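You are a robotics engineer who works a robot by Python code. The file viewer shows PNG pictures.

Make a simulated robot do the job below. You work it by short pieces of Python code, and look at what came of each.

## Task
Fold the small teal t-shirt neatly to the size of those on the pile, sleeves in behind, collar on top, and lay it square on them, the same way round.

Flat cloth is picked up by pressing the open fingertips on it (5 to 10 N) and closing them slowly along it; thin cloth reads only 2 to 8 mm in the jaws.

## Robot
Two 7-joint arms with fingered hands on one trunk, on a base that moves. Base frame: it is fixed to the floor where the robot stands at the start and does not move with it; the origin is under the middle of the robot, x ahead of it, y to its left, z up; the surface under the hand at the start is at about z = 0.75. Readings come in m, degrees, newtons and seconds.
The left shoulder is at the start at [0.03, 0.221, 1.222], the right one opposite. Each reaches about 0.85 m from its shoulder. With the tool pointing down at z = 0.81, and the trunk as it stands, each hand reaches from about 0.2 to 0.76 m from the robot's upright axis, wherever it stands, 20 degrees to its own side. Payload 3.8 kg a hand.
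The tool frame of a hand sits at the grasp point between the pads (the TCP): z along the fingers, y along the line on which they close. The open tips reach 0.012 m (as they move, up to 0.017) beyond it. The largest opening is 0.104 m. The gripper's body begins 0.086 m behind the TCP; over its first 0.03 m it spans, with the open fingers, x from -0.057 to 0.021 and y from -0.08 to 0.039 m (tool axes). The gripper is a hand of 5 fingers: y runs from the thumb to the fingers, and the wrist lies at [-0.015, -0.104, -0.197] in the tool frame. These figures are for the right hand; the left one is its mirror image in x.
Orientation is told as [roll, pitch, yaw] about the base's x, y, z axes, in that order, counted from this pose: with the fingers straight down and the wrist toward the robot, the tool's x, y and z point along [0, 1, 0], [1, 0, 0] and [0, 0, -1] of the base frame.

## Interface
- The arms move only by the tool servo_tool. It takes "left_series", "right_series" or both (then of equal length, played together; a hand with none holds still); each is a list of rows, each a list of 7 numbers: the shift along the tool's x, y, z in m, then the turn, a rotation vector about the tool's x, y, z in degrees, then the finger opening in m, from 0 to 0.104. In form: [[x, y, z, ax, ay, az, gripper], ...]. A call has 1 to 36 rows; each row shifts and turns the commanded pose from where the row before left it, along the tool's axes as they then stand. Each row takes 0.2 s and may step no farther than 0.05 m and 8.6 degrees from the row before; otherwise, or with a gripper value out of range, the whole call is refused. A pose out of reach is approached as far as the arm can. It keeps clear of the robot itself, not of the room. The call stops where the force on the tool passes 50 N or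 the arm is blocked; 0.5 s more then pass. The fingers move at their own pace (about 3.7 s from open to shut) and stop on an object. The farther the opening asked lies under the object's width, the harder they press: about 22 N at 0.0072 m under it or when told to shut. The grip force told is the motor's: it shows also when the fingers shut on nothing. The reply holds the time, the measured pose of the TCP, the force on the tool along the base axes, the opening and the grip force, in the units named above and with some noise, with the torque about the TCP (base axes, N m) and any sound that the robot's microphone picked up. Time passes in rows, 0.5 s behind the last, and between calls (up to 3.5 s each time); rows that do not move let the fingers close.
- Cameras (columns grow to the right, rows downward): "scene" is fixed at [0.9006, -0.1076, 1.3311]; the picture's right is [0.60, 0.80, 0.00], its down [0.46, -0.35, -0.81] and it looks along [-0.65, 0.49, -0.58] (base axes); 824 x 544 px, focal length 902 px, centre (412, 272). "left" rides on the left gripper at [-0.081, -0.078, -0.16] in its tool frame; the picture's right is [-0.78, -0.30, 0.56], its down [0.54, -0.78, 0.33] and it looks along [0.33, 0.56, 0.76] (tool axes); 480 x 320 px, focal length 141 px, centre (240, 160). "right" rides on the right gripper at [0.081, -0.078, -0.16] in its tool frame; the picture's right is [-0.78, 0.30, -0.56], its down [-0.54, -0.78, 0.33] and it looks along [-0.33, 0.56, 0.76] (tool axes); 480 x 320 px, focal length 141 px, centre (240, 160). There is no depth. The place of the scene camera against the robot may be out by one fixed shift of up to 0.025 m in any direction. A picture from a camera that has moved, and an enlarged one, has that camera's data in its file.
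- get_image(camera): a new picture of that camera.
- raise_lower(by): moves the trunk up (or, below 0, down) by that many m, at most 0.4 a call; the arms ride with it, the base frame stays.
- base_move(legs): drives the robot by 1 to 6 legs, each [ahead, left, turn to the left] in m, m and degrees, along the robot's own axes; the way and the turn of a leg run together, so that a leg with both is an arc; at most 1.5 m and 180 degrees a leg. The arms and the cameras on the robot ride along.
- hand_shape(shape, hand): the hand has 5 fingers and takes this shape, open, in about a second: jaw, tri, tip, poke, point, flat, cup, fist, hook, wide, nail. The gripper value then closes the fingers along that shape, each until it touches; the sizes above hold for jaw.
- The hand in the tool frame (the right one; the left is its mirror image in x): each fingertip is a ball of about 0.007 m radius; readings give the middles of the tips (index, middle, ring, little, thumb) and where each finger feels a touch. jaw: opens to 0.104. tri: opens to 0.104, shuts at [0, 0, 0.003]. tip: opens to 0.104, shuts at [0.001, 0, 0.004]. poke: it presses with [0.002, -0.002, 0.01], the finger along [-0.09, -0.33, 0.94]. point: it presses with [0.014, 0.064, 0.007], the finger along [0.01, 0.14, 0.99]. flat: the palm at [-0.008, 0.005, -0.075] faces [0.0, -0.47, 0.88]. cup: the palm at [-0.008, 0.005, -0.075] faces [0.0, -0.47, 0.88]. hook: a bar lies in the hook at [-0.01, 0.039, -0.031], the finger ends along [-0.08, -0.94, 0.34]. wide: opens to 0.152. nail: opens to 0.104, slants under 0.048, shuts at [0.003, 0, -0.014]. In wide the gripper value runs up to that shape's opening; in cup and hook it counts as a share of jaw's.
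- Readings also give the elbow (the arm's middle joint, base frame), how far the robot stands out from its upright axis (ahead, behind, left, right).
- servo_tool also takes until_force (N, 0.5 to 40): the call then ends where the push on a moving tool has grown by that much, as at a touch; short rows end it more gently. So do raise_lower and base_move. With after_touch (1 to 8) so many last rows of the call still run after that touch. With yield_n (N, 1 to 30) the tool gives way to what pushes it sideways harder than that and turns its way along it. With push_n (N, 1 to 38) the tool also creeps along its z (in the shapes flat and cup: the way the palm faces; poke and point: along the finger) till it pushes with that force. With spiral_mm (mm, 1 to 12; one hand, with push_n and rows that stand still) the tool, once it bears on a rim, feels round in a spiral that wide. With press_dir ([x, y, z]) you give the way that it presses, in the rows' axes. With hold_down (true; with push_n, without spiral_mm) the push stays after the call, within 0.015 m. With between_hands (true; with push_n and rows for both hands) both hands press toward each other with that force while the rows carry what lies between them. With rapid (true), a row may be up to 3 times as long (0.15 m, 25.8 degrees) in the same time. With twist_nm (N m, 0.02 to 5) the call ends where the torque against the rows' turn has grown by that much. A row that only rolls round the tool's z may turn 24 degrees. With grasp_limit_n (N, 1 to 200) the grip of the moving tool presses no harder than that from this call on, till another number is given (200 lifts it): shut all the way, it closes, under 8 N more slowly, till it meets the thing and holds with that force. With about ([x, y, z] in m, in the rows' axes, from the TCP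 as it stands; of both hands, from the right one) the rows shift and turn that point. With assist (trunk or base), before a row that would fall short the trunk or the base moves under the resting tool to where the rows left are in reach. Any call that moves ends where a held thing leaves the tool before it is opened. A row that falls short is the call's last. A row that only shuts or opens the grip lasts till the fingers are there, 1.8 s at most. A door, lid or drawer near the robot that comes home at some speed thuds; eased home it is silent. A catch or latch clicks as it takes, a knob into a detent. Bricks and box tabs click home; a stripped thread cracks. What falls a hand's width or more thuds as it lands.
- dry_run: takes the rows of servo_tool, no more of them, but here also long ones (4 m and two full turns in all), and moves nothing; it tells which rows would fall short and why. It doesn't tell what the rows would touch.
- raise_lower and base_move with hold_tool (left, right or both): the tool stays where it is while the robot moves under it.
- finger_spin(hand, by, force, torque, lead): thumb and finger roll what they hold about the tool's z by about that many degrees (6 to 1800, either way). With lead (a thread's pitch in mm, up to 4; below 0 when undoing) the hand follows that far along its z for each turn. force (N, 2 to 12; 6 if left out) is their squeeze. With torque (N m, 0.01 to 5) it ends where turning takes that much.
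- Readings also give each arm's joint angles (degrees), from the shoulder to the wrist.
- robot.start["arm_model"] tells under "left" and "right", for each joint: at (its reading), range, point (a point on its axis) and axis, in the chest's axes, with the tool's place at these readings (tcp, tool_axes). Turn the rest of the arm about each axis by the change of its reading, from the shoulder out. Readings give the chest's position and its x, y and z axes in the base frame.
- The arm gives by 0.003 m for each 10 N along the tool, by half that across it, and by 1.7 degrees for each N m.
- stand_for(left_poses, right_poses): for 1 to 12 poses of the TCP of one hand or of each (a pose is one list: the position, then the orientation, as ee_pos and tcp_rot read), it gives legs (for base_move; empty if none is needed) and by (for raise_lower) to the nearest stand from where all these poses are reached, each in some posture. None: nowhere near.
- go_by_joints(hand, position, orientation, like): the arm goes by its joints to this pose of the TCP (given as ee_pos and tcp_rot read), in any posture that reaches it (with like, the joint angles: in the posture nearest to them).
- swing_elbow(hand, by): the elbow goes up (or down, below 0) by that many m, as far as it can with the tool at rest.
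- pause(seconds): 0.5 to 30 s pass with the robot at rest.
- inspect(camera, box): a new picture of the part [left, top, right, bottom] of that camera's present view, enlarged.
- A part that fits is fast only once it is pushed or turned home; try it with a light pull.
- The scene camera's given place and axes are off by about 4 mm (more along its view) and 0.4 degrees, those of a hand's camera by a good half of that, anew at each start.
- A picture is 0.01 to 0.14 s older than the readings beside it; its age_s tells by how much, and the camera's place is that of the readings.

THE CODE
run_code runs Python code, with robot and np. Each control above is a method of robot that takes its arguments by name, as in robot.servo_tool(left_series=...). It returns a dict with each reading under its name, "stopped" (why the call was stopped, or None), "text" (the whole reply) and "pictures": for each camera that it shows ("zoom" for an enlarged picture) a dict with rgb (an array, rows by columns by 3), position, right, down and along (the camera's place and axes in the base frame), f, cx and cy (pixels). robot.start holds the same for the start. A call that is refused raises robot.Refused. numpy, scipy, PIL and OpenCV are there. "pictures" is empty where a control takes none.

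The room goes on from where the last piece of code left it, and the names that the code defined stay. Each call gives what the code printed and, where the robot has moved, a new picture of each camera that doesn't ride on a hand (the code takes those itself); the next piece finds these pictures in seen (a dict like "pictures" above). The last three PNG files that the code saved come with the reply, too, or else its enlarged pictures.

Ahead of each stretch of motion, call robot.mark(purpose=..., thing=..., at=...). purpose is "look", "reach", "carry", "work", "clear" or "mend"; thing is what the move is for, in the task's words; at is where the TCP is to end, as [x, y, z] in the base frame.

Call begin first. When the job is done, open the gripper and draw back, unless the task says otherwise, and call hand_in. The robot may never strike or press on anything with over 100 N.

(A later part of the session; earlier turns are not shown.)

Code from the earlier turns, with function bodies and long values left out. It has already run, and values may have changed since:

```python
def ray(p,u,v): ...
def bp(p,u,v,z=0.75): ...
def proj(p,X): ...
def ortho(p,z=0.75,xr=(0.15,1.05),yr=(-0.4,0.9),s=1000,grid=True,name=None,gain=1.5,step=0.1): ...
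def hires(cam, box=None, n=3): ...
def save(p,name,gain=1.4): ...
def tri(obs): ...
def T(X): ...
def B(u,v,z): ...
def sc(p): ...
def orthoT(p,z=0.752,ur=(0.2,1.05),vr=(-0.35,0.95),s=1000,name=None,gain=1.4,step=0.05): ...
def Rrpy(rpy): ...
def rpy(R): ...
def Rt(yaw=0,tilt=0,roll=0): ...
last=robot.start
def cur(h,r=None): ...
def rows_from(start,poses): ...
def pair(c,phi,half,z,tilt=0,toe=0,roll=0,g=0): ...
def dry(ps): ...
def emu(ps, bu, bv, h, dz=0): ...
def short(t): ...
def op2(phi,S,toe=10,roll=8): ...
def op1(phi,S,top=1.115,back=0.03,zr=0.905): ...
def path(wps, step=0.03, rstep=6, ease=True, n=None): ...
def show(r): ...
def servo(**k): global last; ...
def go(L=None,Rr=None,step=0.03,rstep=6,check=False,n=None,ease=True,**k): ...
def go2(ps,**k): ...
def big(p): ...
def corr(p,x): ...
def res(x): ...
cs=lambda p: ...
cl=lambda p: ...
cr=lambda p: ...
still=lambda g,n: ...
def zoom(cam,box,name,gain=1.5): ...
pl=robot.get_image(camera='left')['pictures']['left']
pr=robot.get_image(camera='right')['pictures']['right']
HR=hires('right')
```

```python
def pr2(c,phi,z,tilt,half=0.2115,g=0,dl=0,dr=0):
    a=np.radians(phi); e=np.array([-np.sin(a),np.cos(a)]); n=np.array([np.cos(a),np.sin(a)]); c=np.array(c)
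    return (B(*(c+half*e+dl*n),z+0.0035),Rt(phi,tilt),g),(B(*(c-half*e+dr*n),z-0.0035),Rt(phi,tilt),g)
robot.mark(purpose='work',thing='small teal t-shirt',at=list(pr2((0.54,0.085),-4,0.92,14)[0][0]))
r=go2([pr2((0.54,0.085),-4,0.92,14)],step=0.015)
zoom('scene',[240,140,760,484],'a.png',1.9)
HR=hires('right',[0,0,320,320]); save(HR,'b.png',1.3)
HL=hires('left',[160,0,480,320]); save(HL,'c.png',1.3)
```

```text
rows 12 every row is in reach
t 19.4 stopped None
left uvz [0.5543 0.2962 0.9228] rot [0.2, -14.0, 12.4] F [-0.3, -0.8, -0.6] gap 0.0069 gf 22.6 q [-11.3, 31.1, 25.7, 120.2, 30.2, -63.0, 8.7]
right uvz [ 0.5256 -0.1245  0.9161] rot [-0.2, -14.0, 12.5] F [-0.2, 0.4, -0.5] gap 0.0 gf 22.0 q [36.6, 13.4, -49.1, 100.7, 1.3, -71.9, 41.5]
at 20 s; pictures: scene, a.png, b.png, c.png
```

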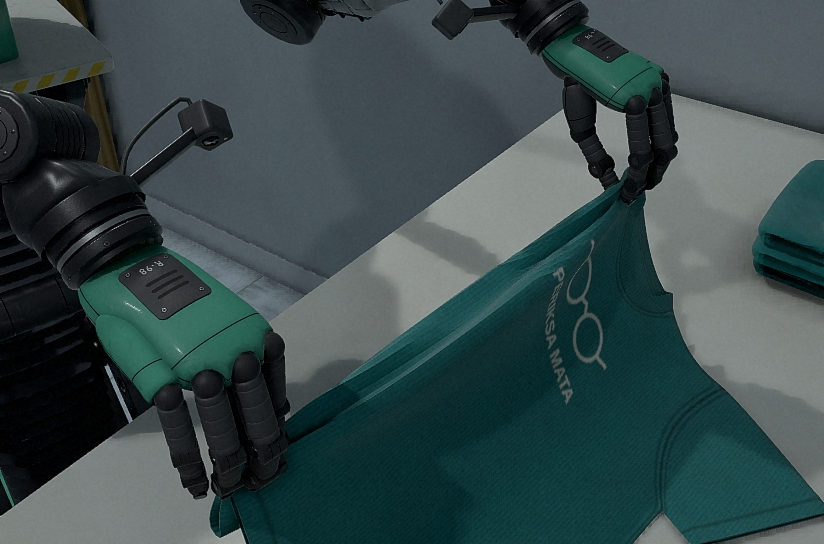

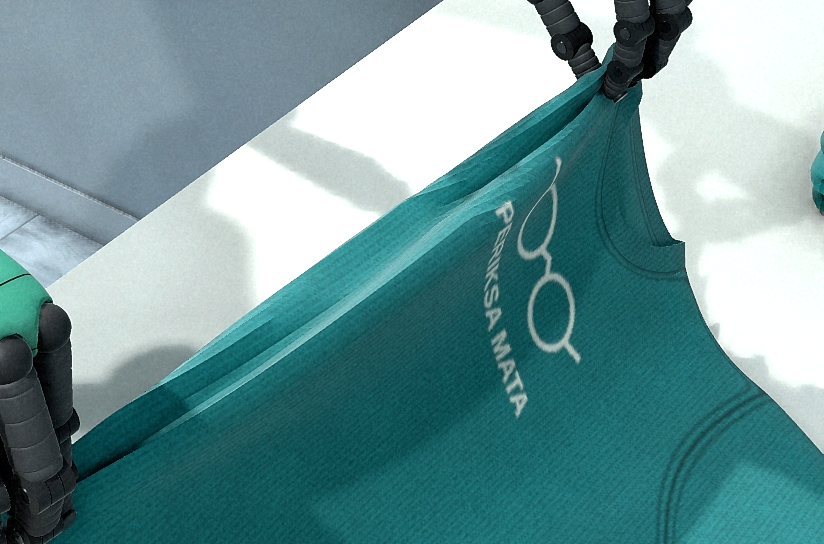

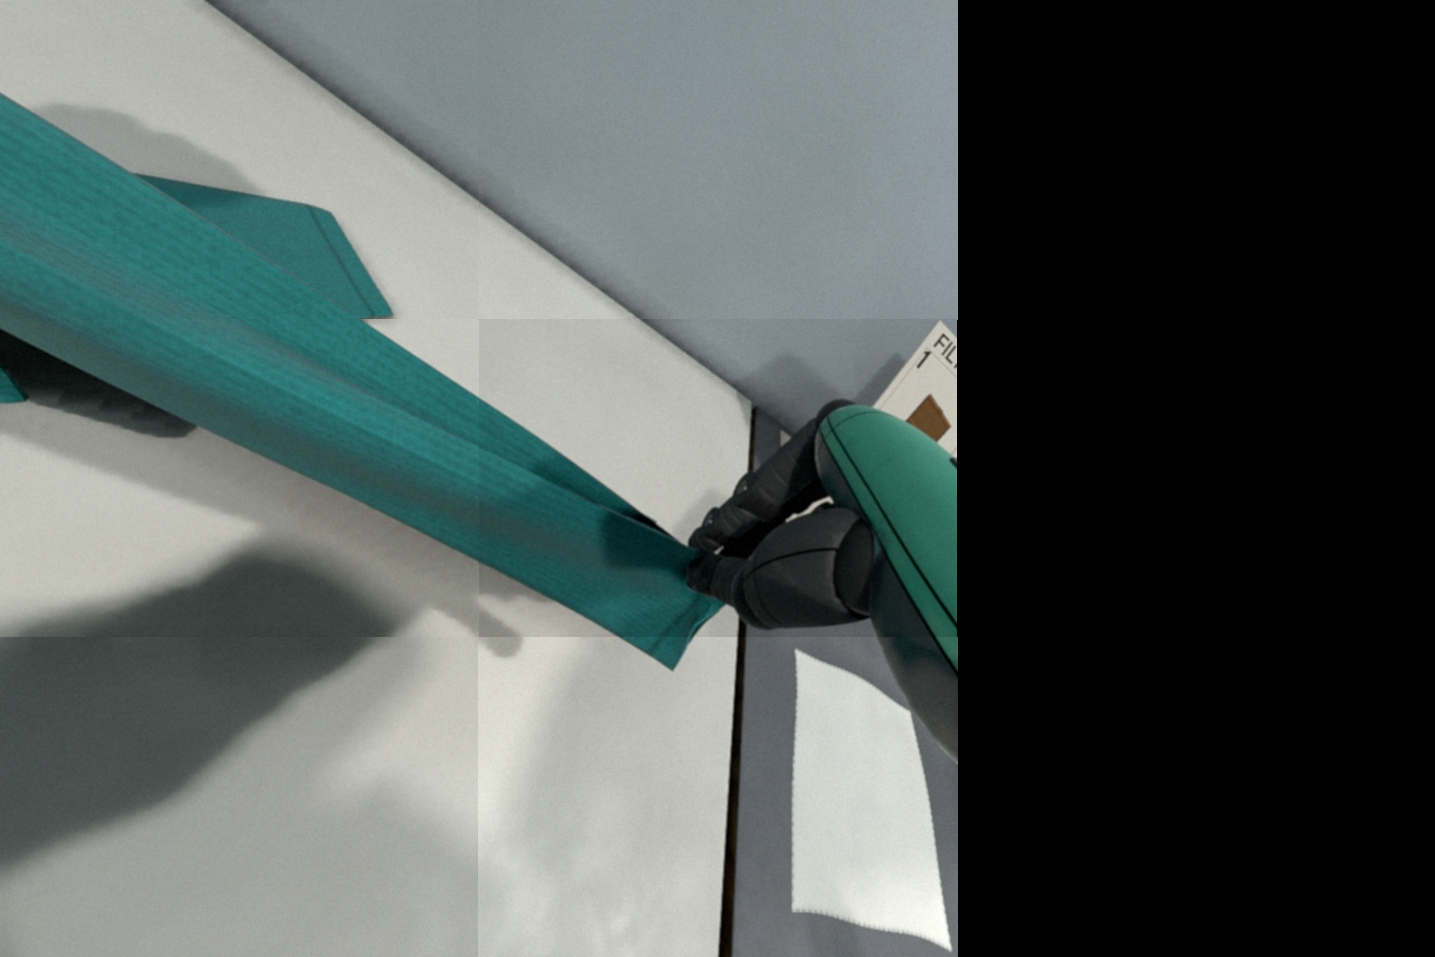

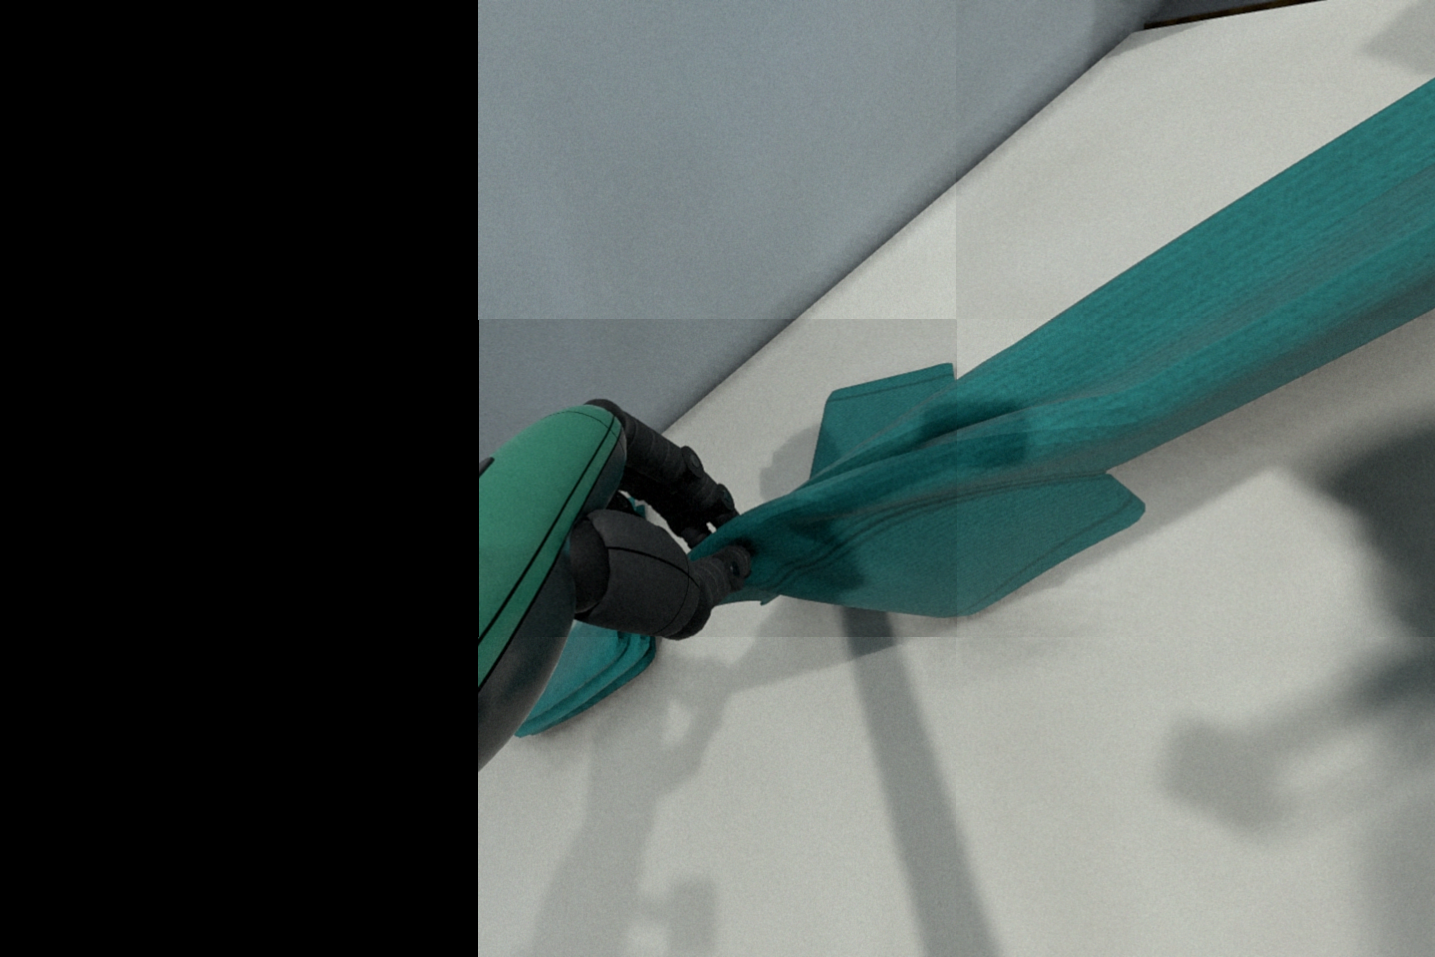

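```python
zoom('scene',[170,420,360,544],'a.png',2.5)
zoom('scene',[520,150,700,270],'b.png',2.2)
phi=-28; S=np.array((0.575,0.065)); a=np.radians(phi); n_=np.array([np.cos(a),np.sin(a)]); e_=np.array([-np.sin(a),np.cos(a)]); cf=S-0.07*n_
ps=[pr2((0.53,0.095),-14,1.02,24),pr2(cf-0.03*n_,phi,1.115,30),pr2(cf+0.07*n_,phi,1.02,30),pr2(cf+0.17*n_,phi,0.905,30),pr2(cf,phi,0.775,30)]
print(short(dry(ps)))
for p in ps: print(T(p[0][0]).round(3),T(p[1][0]).round(3))
```

```text
every row is in reach
[0.581 0.3   1.024] [ 0.479 -0.11   1.016]
[0.586 0.299 1.118] [ 0.387 -0.075  1.112]
[0.674 0.252 1.024] [ 0.476 -0.122  1.016]
[0.763 0.205 0.908] [ 0.564 -0.169  0.902]
[0.612 0.285 0.778] [ 0.414 -0.089  0.772]
at 20 s; pictures: scene, a.png, b.png
```

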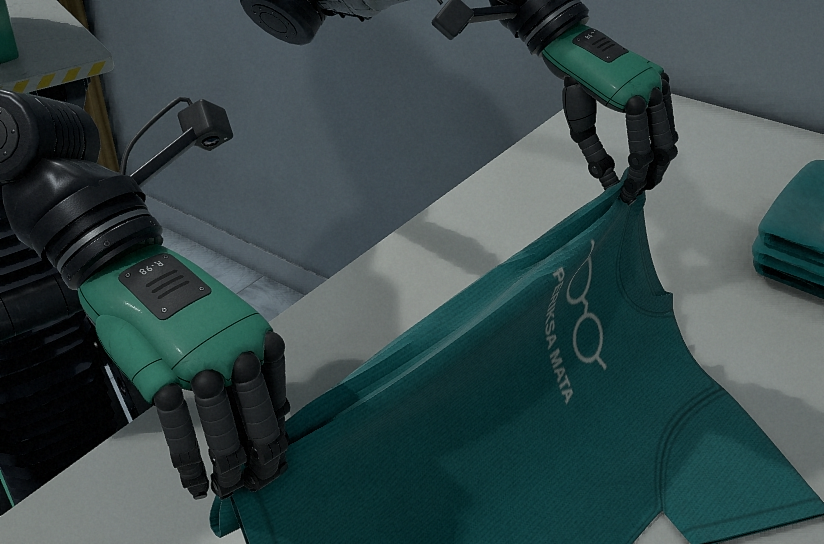

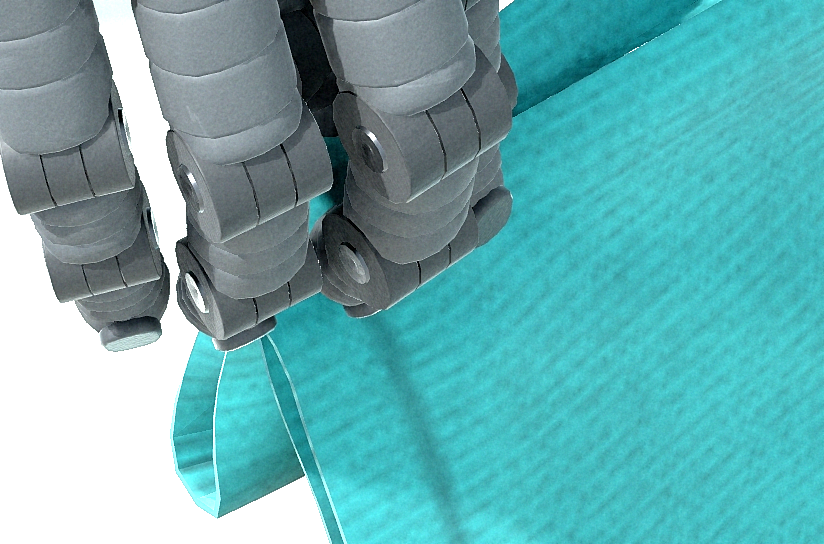

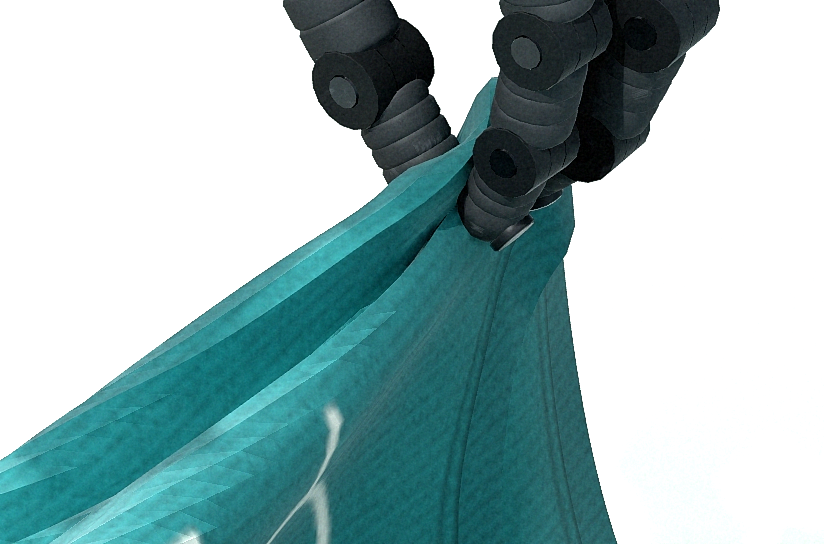

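```python
robot.mark(purpose='work',thing='small teal t-shirt',at=list(ps[1][0][0]))
r=go2(ps[:2],step=0.018,rstep=3)
```

```text
rows 18 every row is in reach
t 24.3 stopped None
left uvz [0.5868 0.2984 1.1189] rot [-0.1, -29.8, -12.0] F [-0.6, -1.2, -1.0] gap 0.0067 gf 21.8 q [1.0, 47.2, 38.7, 113.4, 72.6, -66.6, -15.9]
right uvz [ 0.3876 -0.075   1.1115] rot [-0.2, -29.9, -11.9] F [-0.2, 0.8, -0.8] gap 0.0 gf 22.2 q [34.0, -8.0, -59.9, 126.7, -46.3, -115.2, 40.6]
at 24 s; pictures: scene
```

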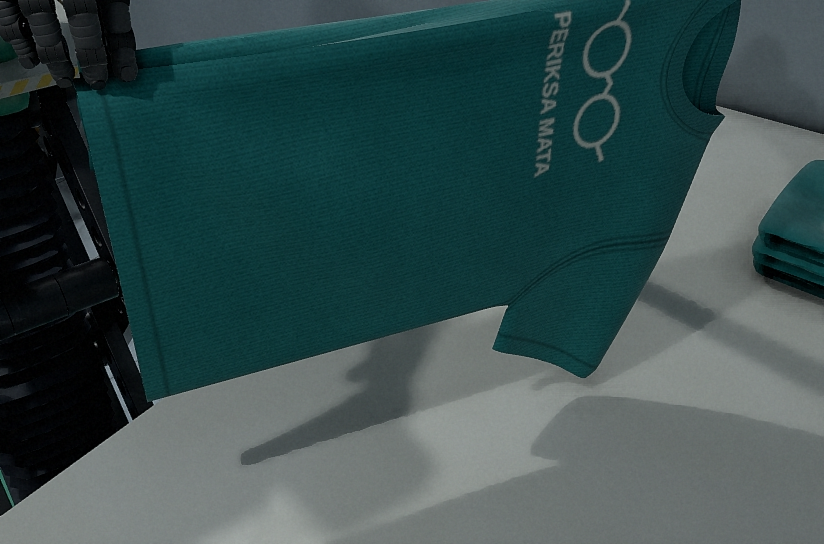

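```python
ps_=cs(seen['scene'])
def onplane(p,u,v,o,nrm):
    d=ray(p,u,v); c=np.array(p['position']); return c+d*((o-c)@nrm)/(d@nrm)
N3=B(*n_,0);E3=B(*e_,0); mid=(cur('left')[0]+cur('right')[0])/2
for k,a in dict(hemtop=(80,93),hembot=(146,401),pit=(508,305),slb=(493,350),slt=(590,377),col2=(725,115),ring1=(608,51),ring2=(597,121),Ptop=(560,12),Abot=(540,177),mid=(330,352)).items():
    X=onplane(ps_,*a,mid,N3); print(k,round((X-mid)@E3,3),round(X[2],3))
```

```text
hemtop -0.232 1.101
hembot -0.235 0.856
pit 0.073 0.845
slb 0.061 0.799
slt 0.174 0.723
col2 0.275 0.984
ring1 0.143 1.063
ring2 0.142 1.006
Ptop 0.097 1.1
Abot 0.093 0.967
mid -0.091 0.851
at 24 s; pictures: none, as the robot has not moved
```

```python
zs=zoom('scene',[450,270,680,422],'a.png',1.9)
HL=hires('left',[160,107,480,320]); save(HL,'c.png',1.3)
```

```text
at 25 s; pictures: a.png, c.png
```

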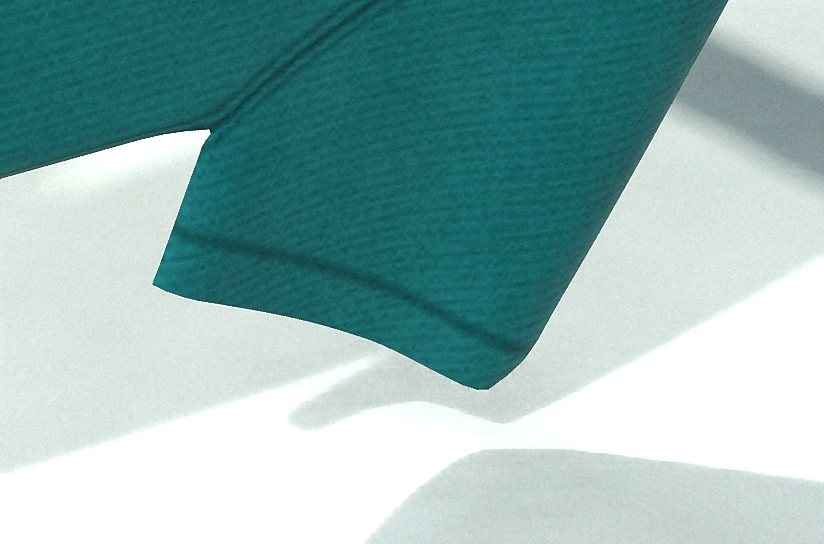

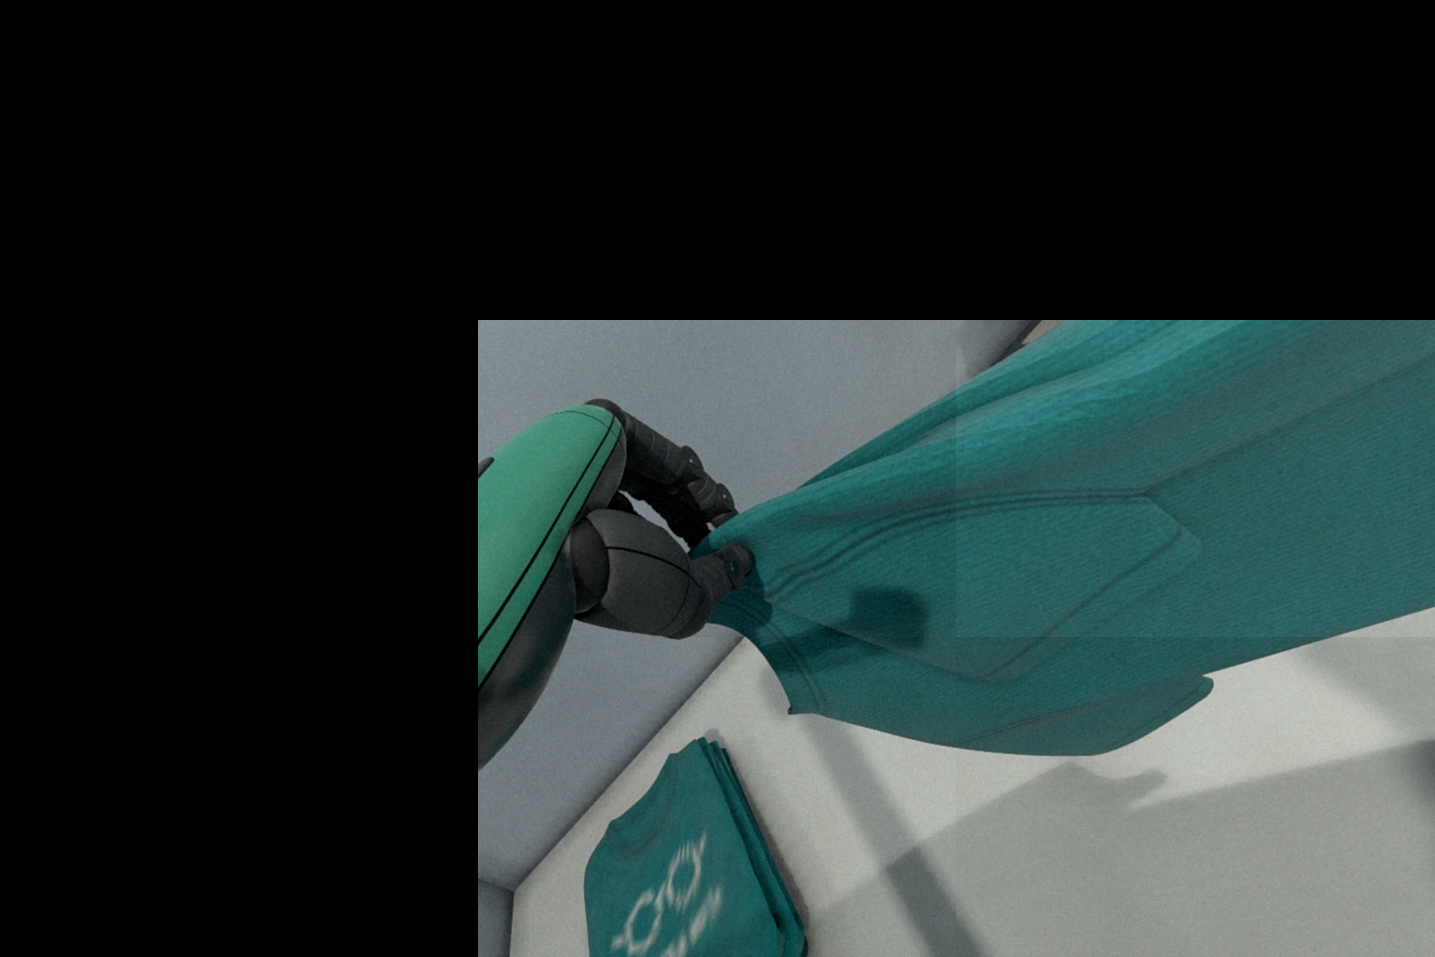

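```python
HLp=HL
orthoT(cl(HL),z=0.81,ur=(0.58,0.95),vr=(0.42,0.75),s=2400,name='a.png',gain=1.7)
print(tri([(cs(zs),487,388),(cl(HL),1090,754)]), tri([(cs(zs),211,130),(cl(HL),1203,675)]))
for X in (tri([(cs(zs),487,388),(cl(HL),1090,754)])[0],tri([(cs(zs),211,130),(cl(HL),1203,675)])[0]): print((X-mid)@N3,(X-mid)@E3,X[2])
```

```text
(array([0.49724161, 0.37103844, 0.7632279 ]), [array([-15.4,   1.5]), array([-6.5, -1.6])]) (array([0.4637731 , 0.29883779, 0.8595905 ]), [array([-16.5,  -0.2]), array([-9.4, -1. ])])
0.033903495865332985 0.13680608920226997 0.763227904702808
0.015771736375011194 0.059318574138454636 0.8595904960255116
at 25 s; pictures: a.png
```

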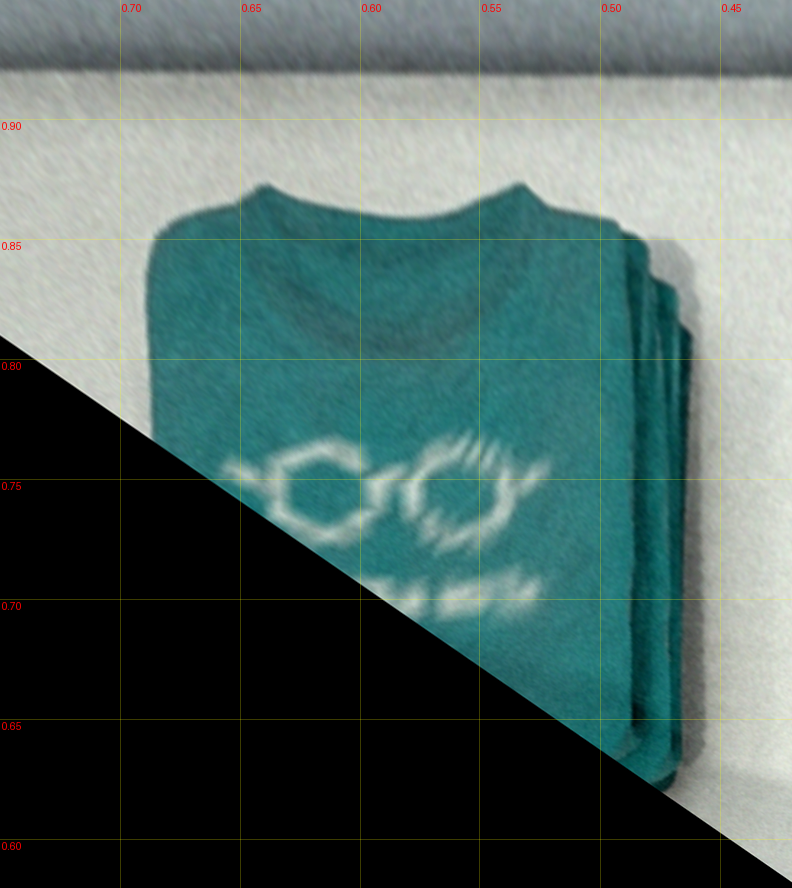

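```python
for ph,tl,de in((-28,30,0),(-28,38,0),(-25,35,0),(-25,38,0.01)):
    W=[(-0.025,1.10,-28,30),(0.02,1.09,-28,30),(0.07,1.055,(-28+ph)/2,32),(0.14,0.985,ph,tl),(0.215,0.905,ph,tl)]
    ps=[pr2(cf+d*n_+de*e_,p,z,t) for d,z,p,t in W]+[pr2(cf+0.13*n_,ph,0.83,32),pr2(cf+0.05*n_,ph,0.775,30)]
    print(ph,tl,short(dry(ps)),T(ps[4][0][0]).round(3),T(ps[4][1][0]).round(3))
```

```text
-28 30 every row is in reach [0.802 0.184 0.908] [ 0.604 -0.19   0.902]
-28 38 every row is in reach [0.802 0.184 0.908] [ 0.604 -0.19   0.902]
-25 35 every row is in reach [0.792 0.189 0.908] [ 0.614 -0.195  0.902]
-25 38 every row is in reach [0.797 0.197 0.908] [ 0.618 -0.186  0.902]
at 25 s; pictures: scene
```

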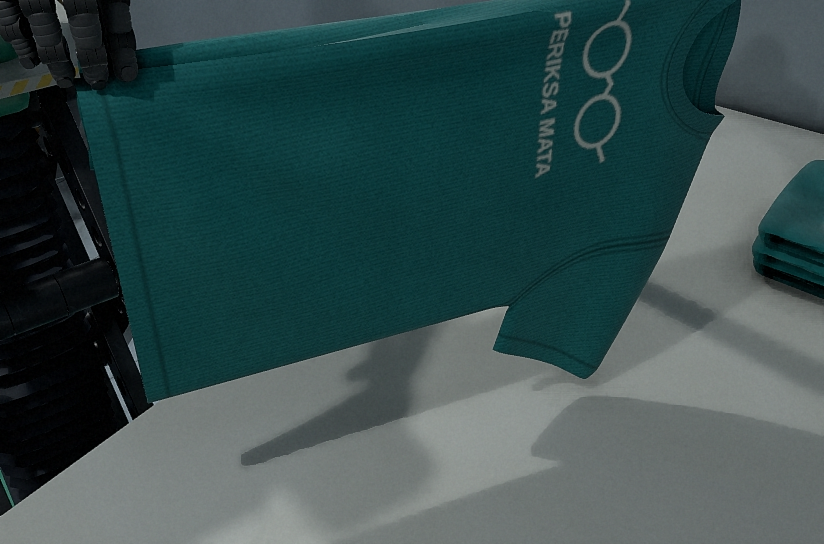

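```python
W=[(-0.025,1.10),(0.02,1.09),(0.07,1.058),(0.11,1.02)]
ps=[pr2(cf+d*n_,phi,z,30) for d,z in W]
robot.mark(purpose='work',thing='small teal t-shirt',at=list(ps[-1][0][0]))
r=go2(ps,step=0.016,rstep=3)
HL=hires('left',[160,107,480,320]); save(HL,'c.png',1.3)
```

```text
rows 15 every row is in reach
t 28.7 stopped None
left uvz [0.7105 0.2327 1.0235] rot [0.0, -30.3, -11.7] F [-1.0, -1.3, -1.3] gap 0.0067 gf 22.1 q [23.1, 43.5, 6.6, 89.0, 63.2, -48.7, -21.9]
right uvz [ 0.5113 -0.1401  1.0172] rot [0.0, -30.2, -11.5] F [-0.4, 0.8, -0.3] gap 0.0 gf 21.7 q [35.7, 5.0, -51.2, 108.7, -30.7, -90.6, 55.3]
at 29 s; pictures: scene, c.png
```

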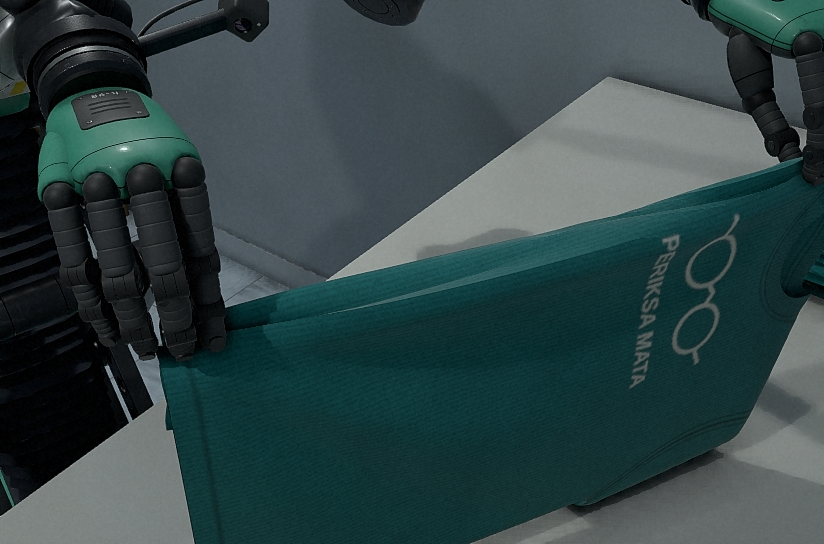

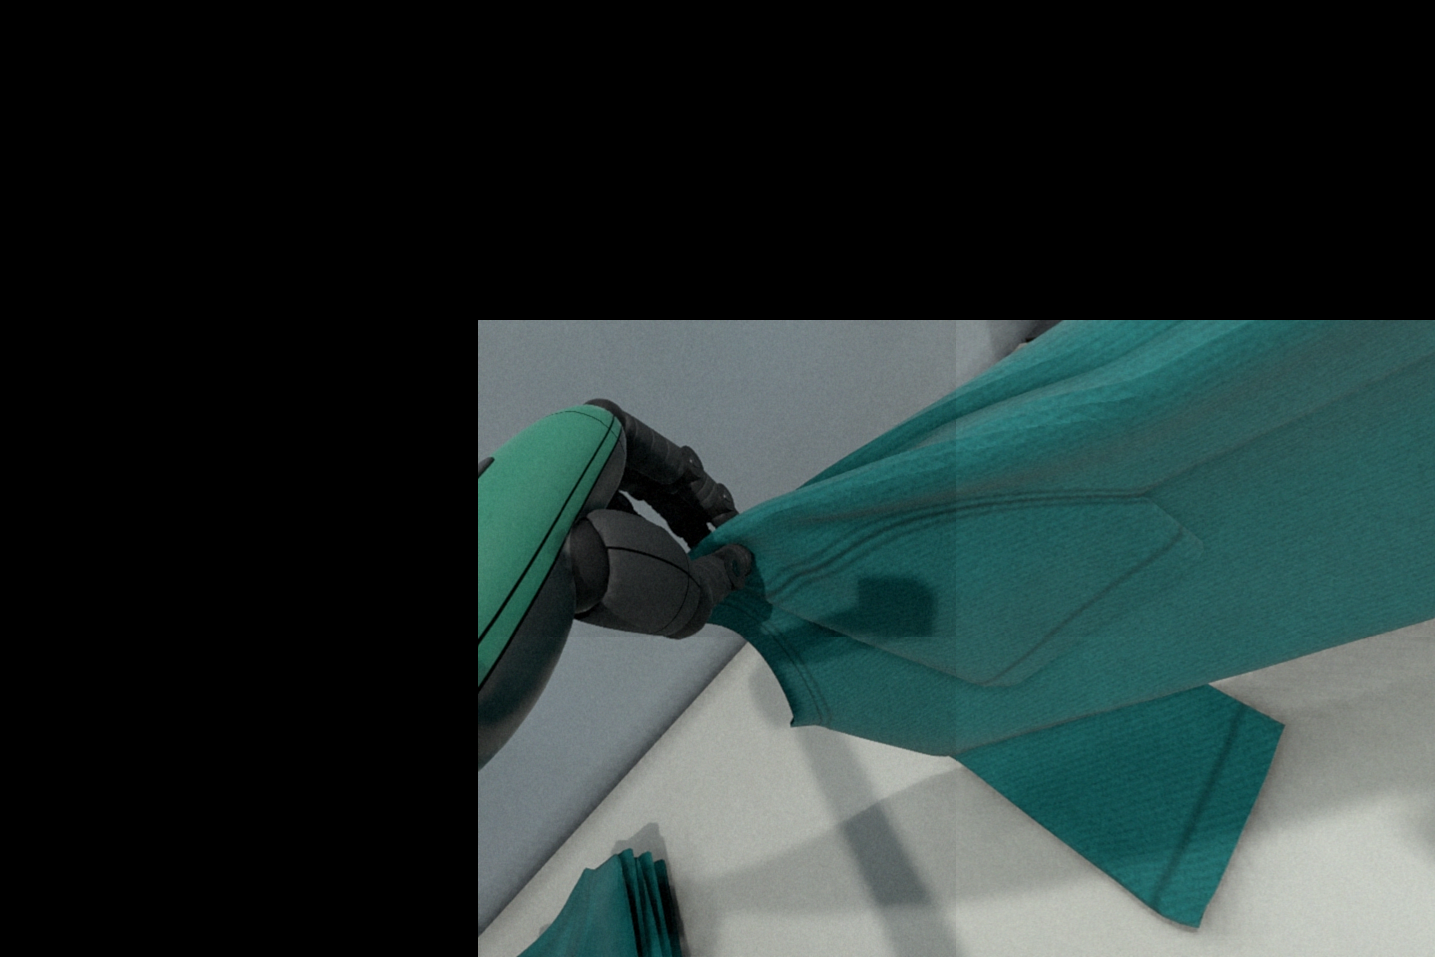

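```python
O3=B(*cf,0)
def NE(X): X=np.asarray(X); return np.array([(X-O3)@N3,(X-O3)@E3,X[2]]).round(4)
print(NE(bp(cl(HL),1198,928,0.752)),NE(bp(cl(HL),1284,725,0.752)))
dt=NE(bp(cl(HL),1198,928,0.752))[0]
drev=min(0.22,dt+0.19+0.015); print(drev)
ps=[pr2(cf+((0.11+drev)/2+0.005)*n_,phi,0.968,30),pr2(cf+drev*n_,phi,0.915,30)]
robot.mark(purpose='work',thing='small teal t-shirt',at=list(ps[-1][0][0]))
r=go2(ps,step=0.016,rstep=3)
HL=hires('left',[160,107,480,320]); save(HL,'b.png',1.3)
HR=hires('right',[0,107,320,320]); save(HR,'c.png',1.3)
```

```text
[0.035  0.1384 0.752 ] [0.0992 0.0441 0.752 ]
0.22
rows 13 every row is in reach
t 32.5 stopped None
left uvz [0.8059 0.182  0.9185] rot [-0.2, -30.0, -11.5] F [-0.9, -1.2, -1.2] gap 0.0067 gf 21.8 q [46.2, 28.3, -5.2, 48.2, 68.4, -36.2, -49.0]
right uvz [ 0.6088 -0.1914  0.9107] rot [0.3, -29.6, -12.1] F [-0.8, 0.6, -0.6] gap 0.0 gf 22.0 q [39.9, 4.0, -48.7, 78.9, -29.7, -67.0, 66.7]
at 33 s; pictures: scene, b.png, c.png
```

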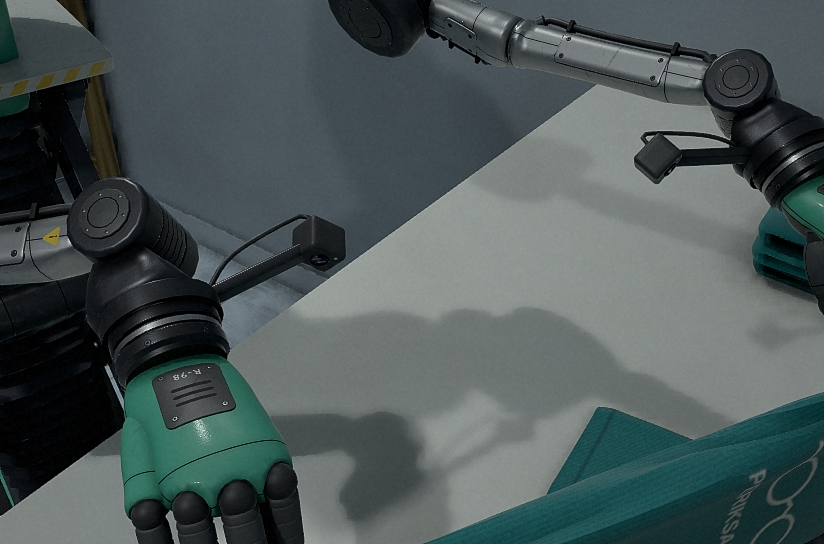

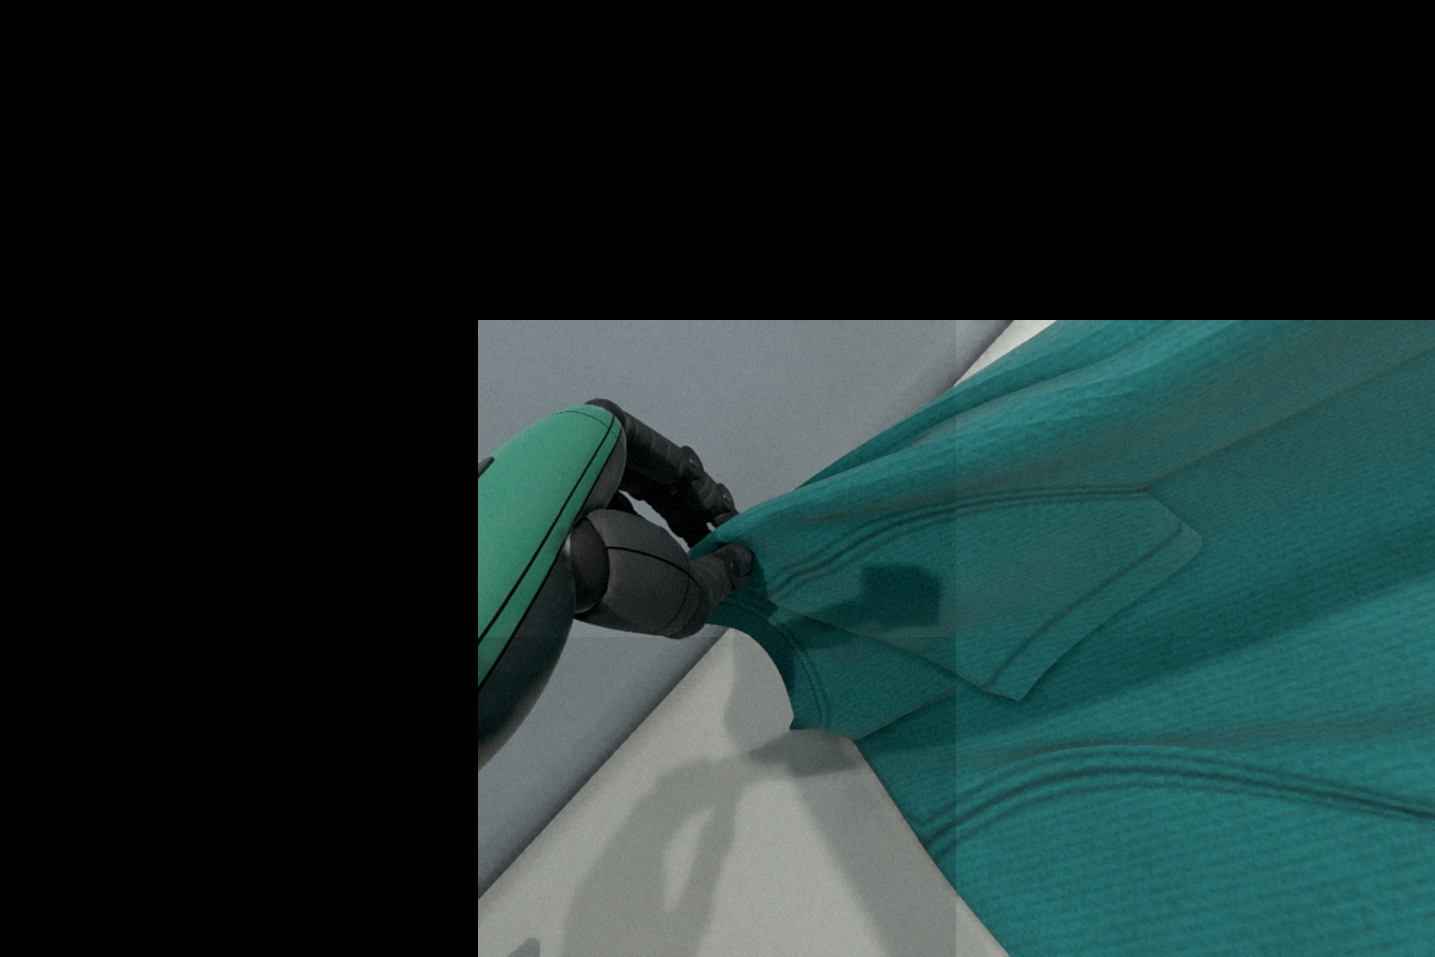

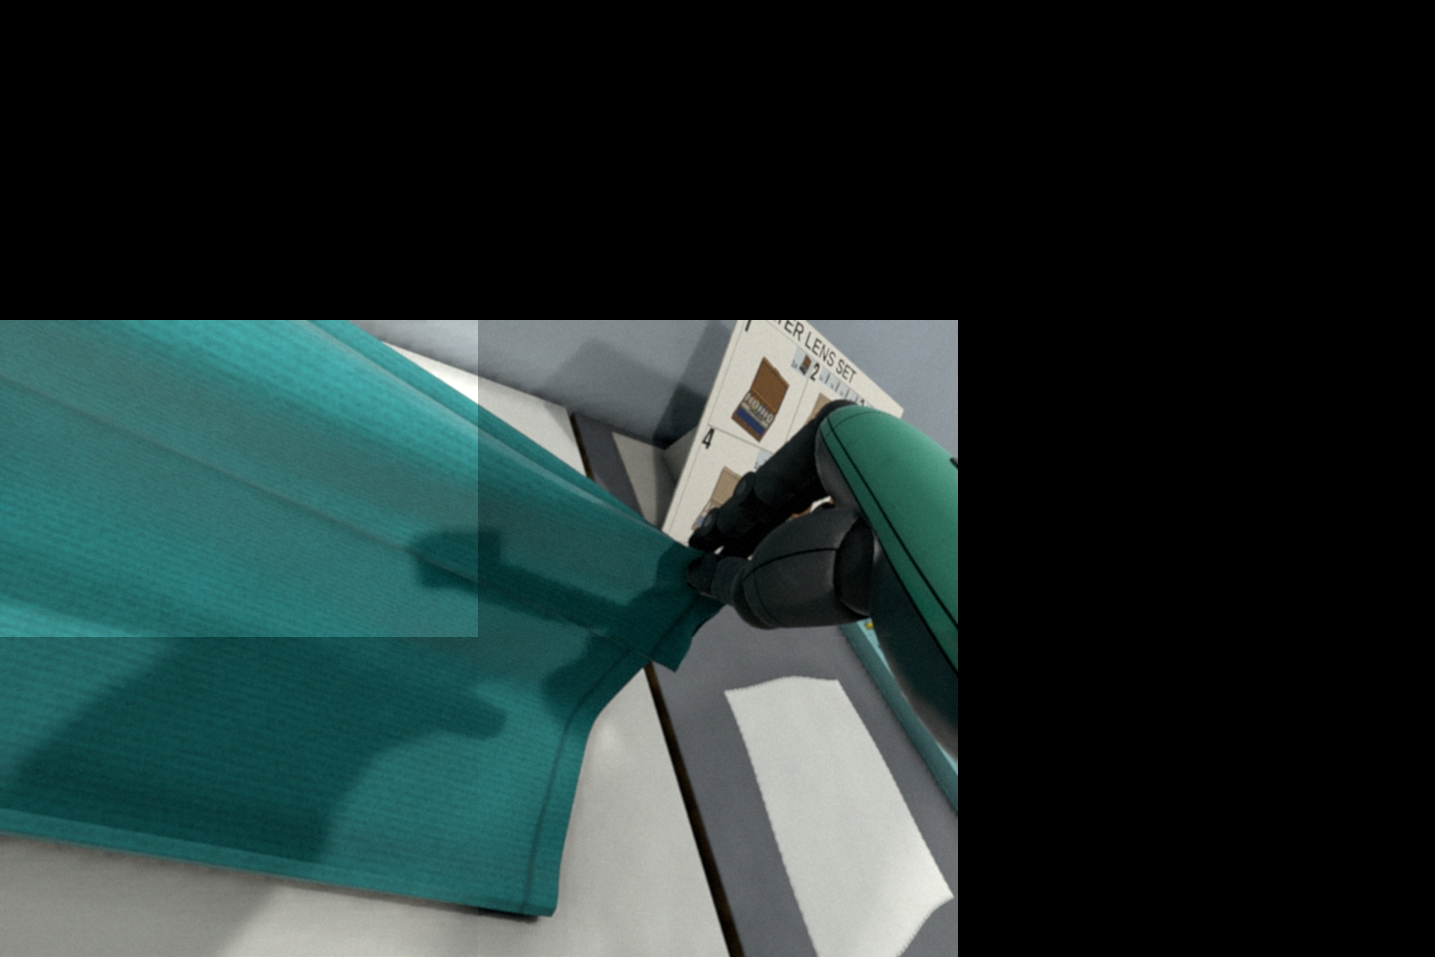

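```python
print('hem corner',NE(bp(cr(HR),555,914,0.752)),'seam',NE(bp(cr(HR),0,835,0.752)),'bend',NE(bp(cr(HR),592,725,0.755)))
print('tip',NE(bp(cs(seen['scene']),598,407,0.752)))
print('near sleeve tip',NE(bp(cl(HL),1020,699,0.757)),'bend',NE(bp(cl(HL),855,740,0.756)), 'armhole top',NE(bp(cl(HL),930,850,0.752)))
zoom('left',[290,190,410,270],'a.png',1.3)
```

```text
hem corner [ 0.1384 -0.239   0.752 ] seam [ 0.1327 -0.0542  0.752 ] bend [ 0.2226 -0.2349  0.755 ]
tip [0.0323 0.1372 0.752 ]
near sleeve tip [0.2056 0.1456 0.757 ] bend [0.2158 0.24   0.756 ] armhole top [0.1592 0.2179 0.752 ]
at 33 s; pictures: a.png
```

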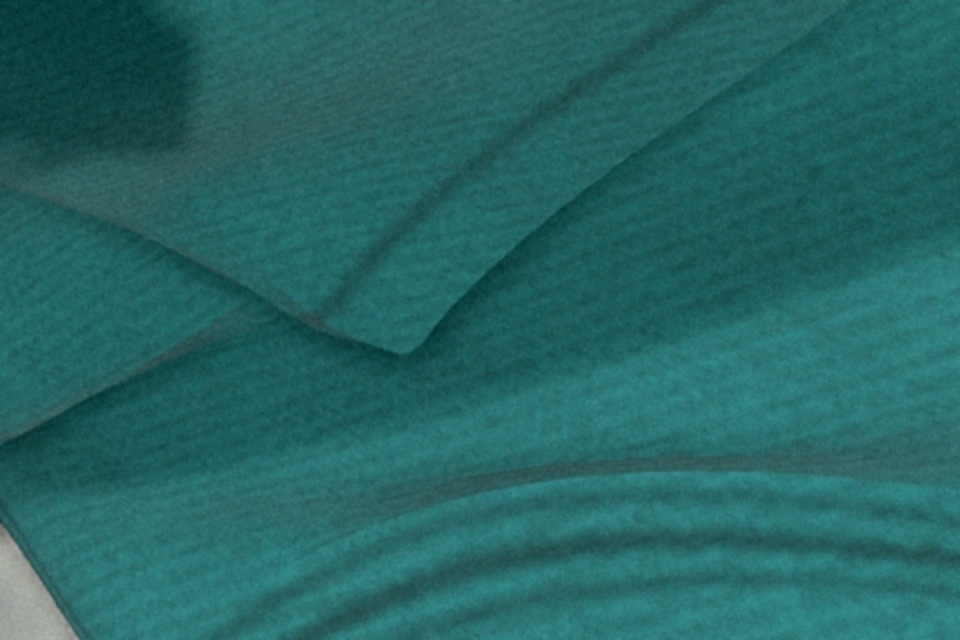

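```python
W=[(0.18,0.915),(0.15,0.90),(0.125,0.872)]
ps=[pr2(cf+d*n_,phi,z,30) for d,z in W]
robot.mark(purpose='work',thing='small teal t-shirt',at=list(pr2(cf+0.058*n_,phi,0.775,30)[0][0]))
r=go2(ps,step=0.014,rstep=3)
HL=hires('left',[160,107,480,320]); save(HL,'b.png',1.3)
HR=hires('right',[0,107,320,320]); save(HR,'c.png',1.3)
```

```text
rows 11 every row is in reach
t 35.7 stopped None
left uvz [0.7228 0.226  0.8758] rot [0.0, -30.0, -11.5] F [-0.7, -1.2, -1.0] gap 0.0067 gf 21.8 q [21.3, 34.4, 2.5, 71.6, 72.1, -34.9, -44.5]
right uvz [ 0.5236 -0.1471  0.8682] rot [0.1, -30.1, -11.4] F [-0.5, 0.5, -0.3] gap 0.0 gf 21.8 q [27.4, 7.9, -55.2, 92.4, -38.7, -73.3, 72.1]
at 36 s; pictures: scene, b.png, c.png
```

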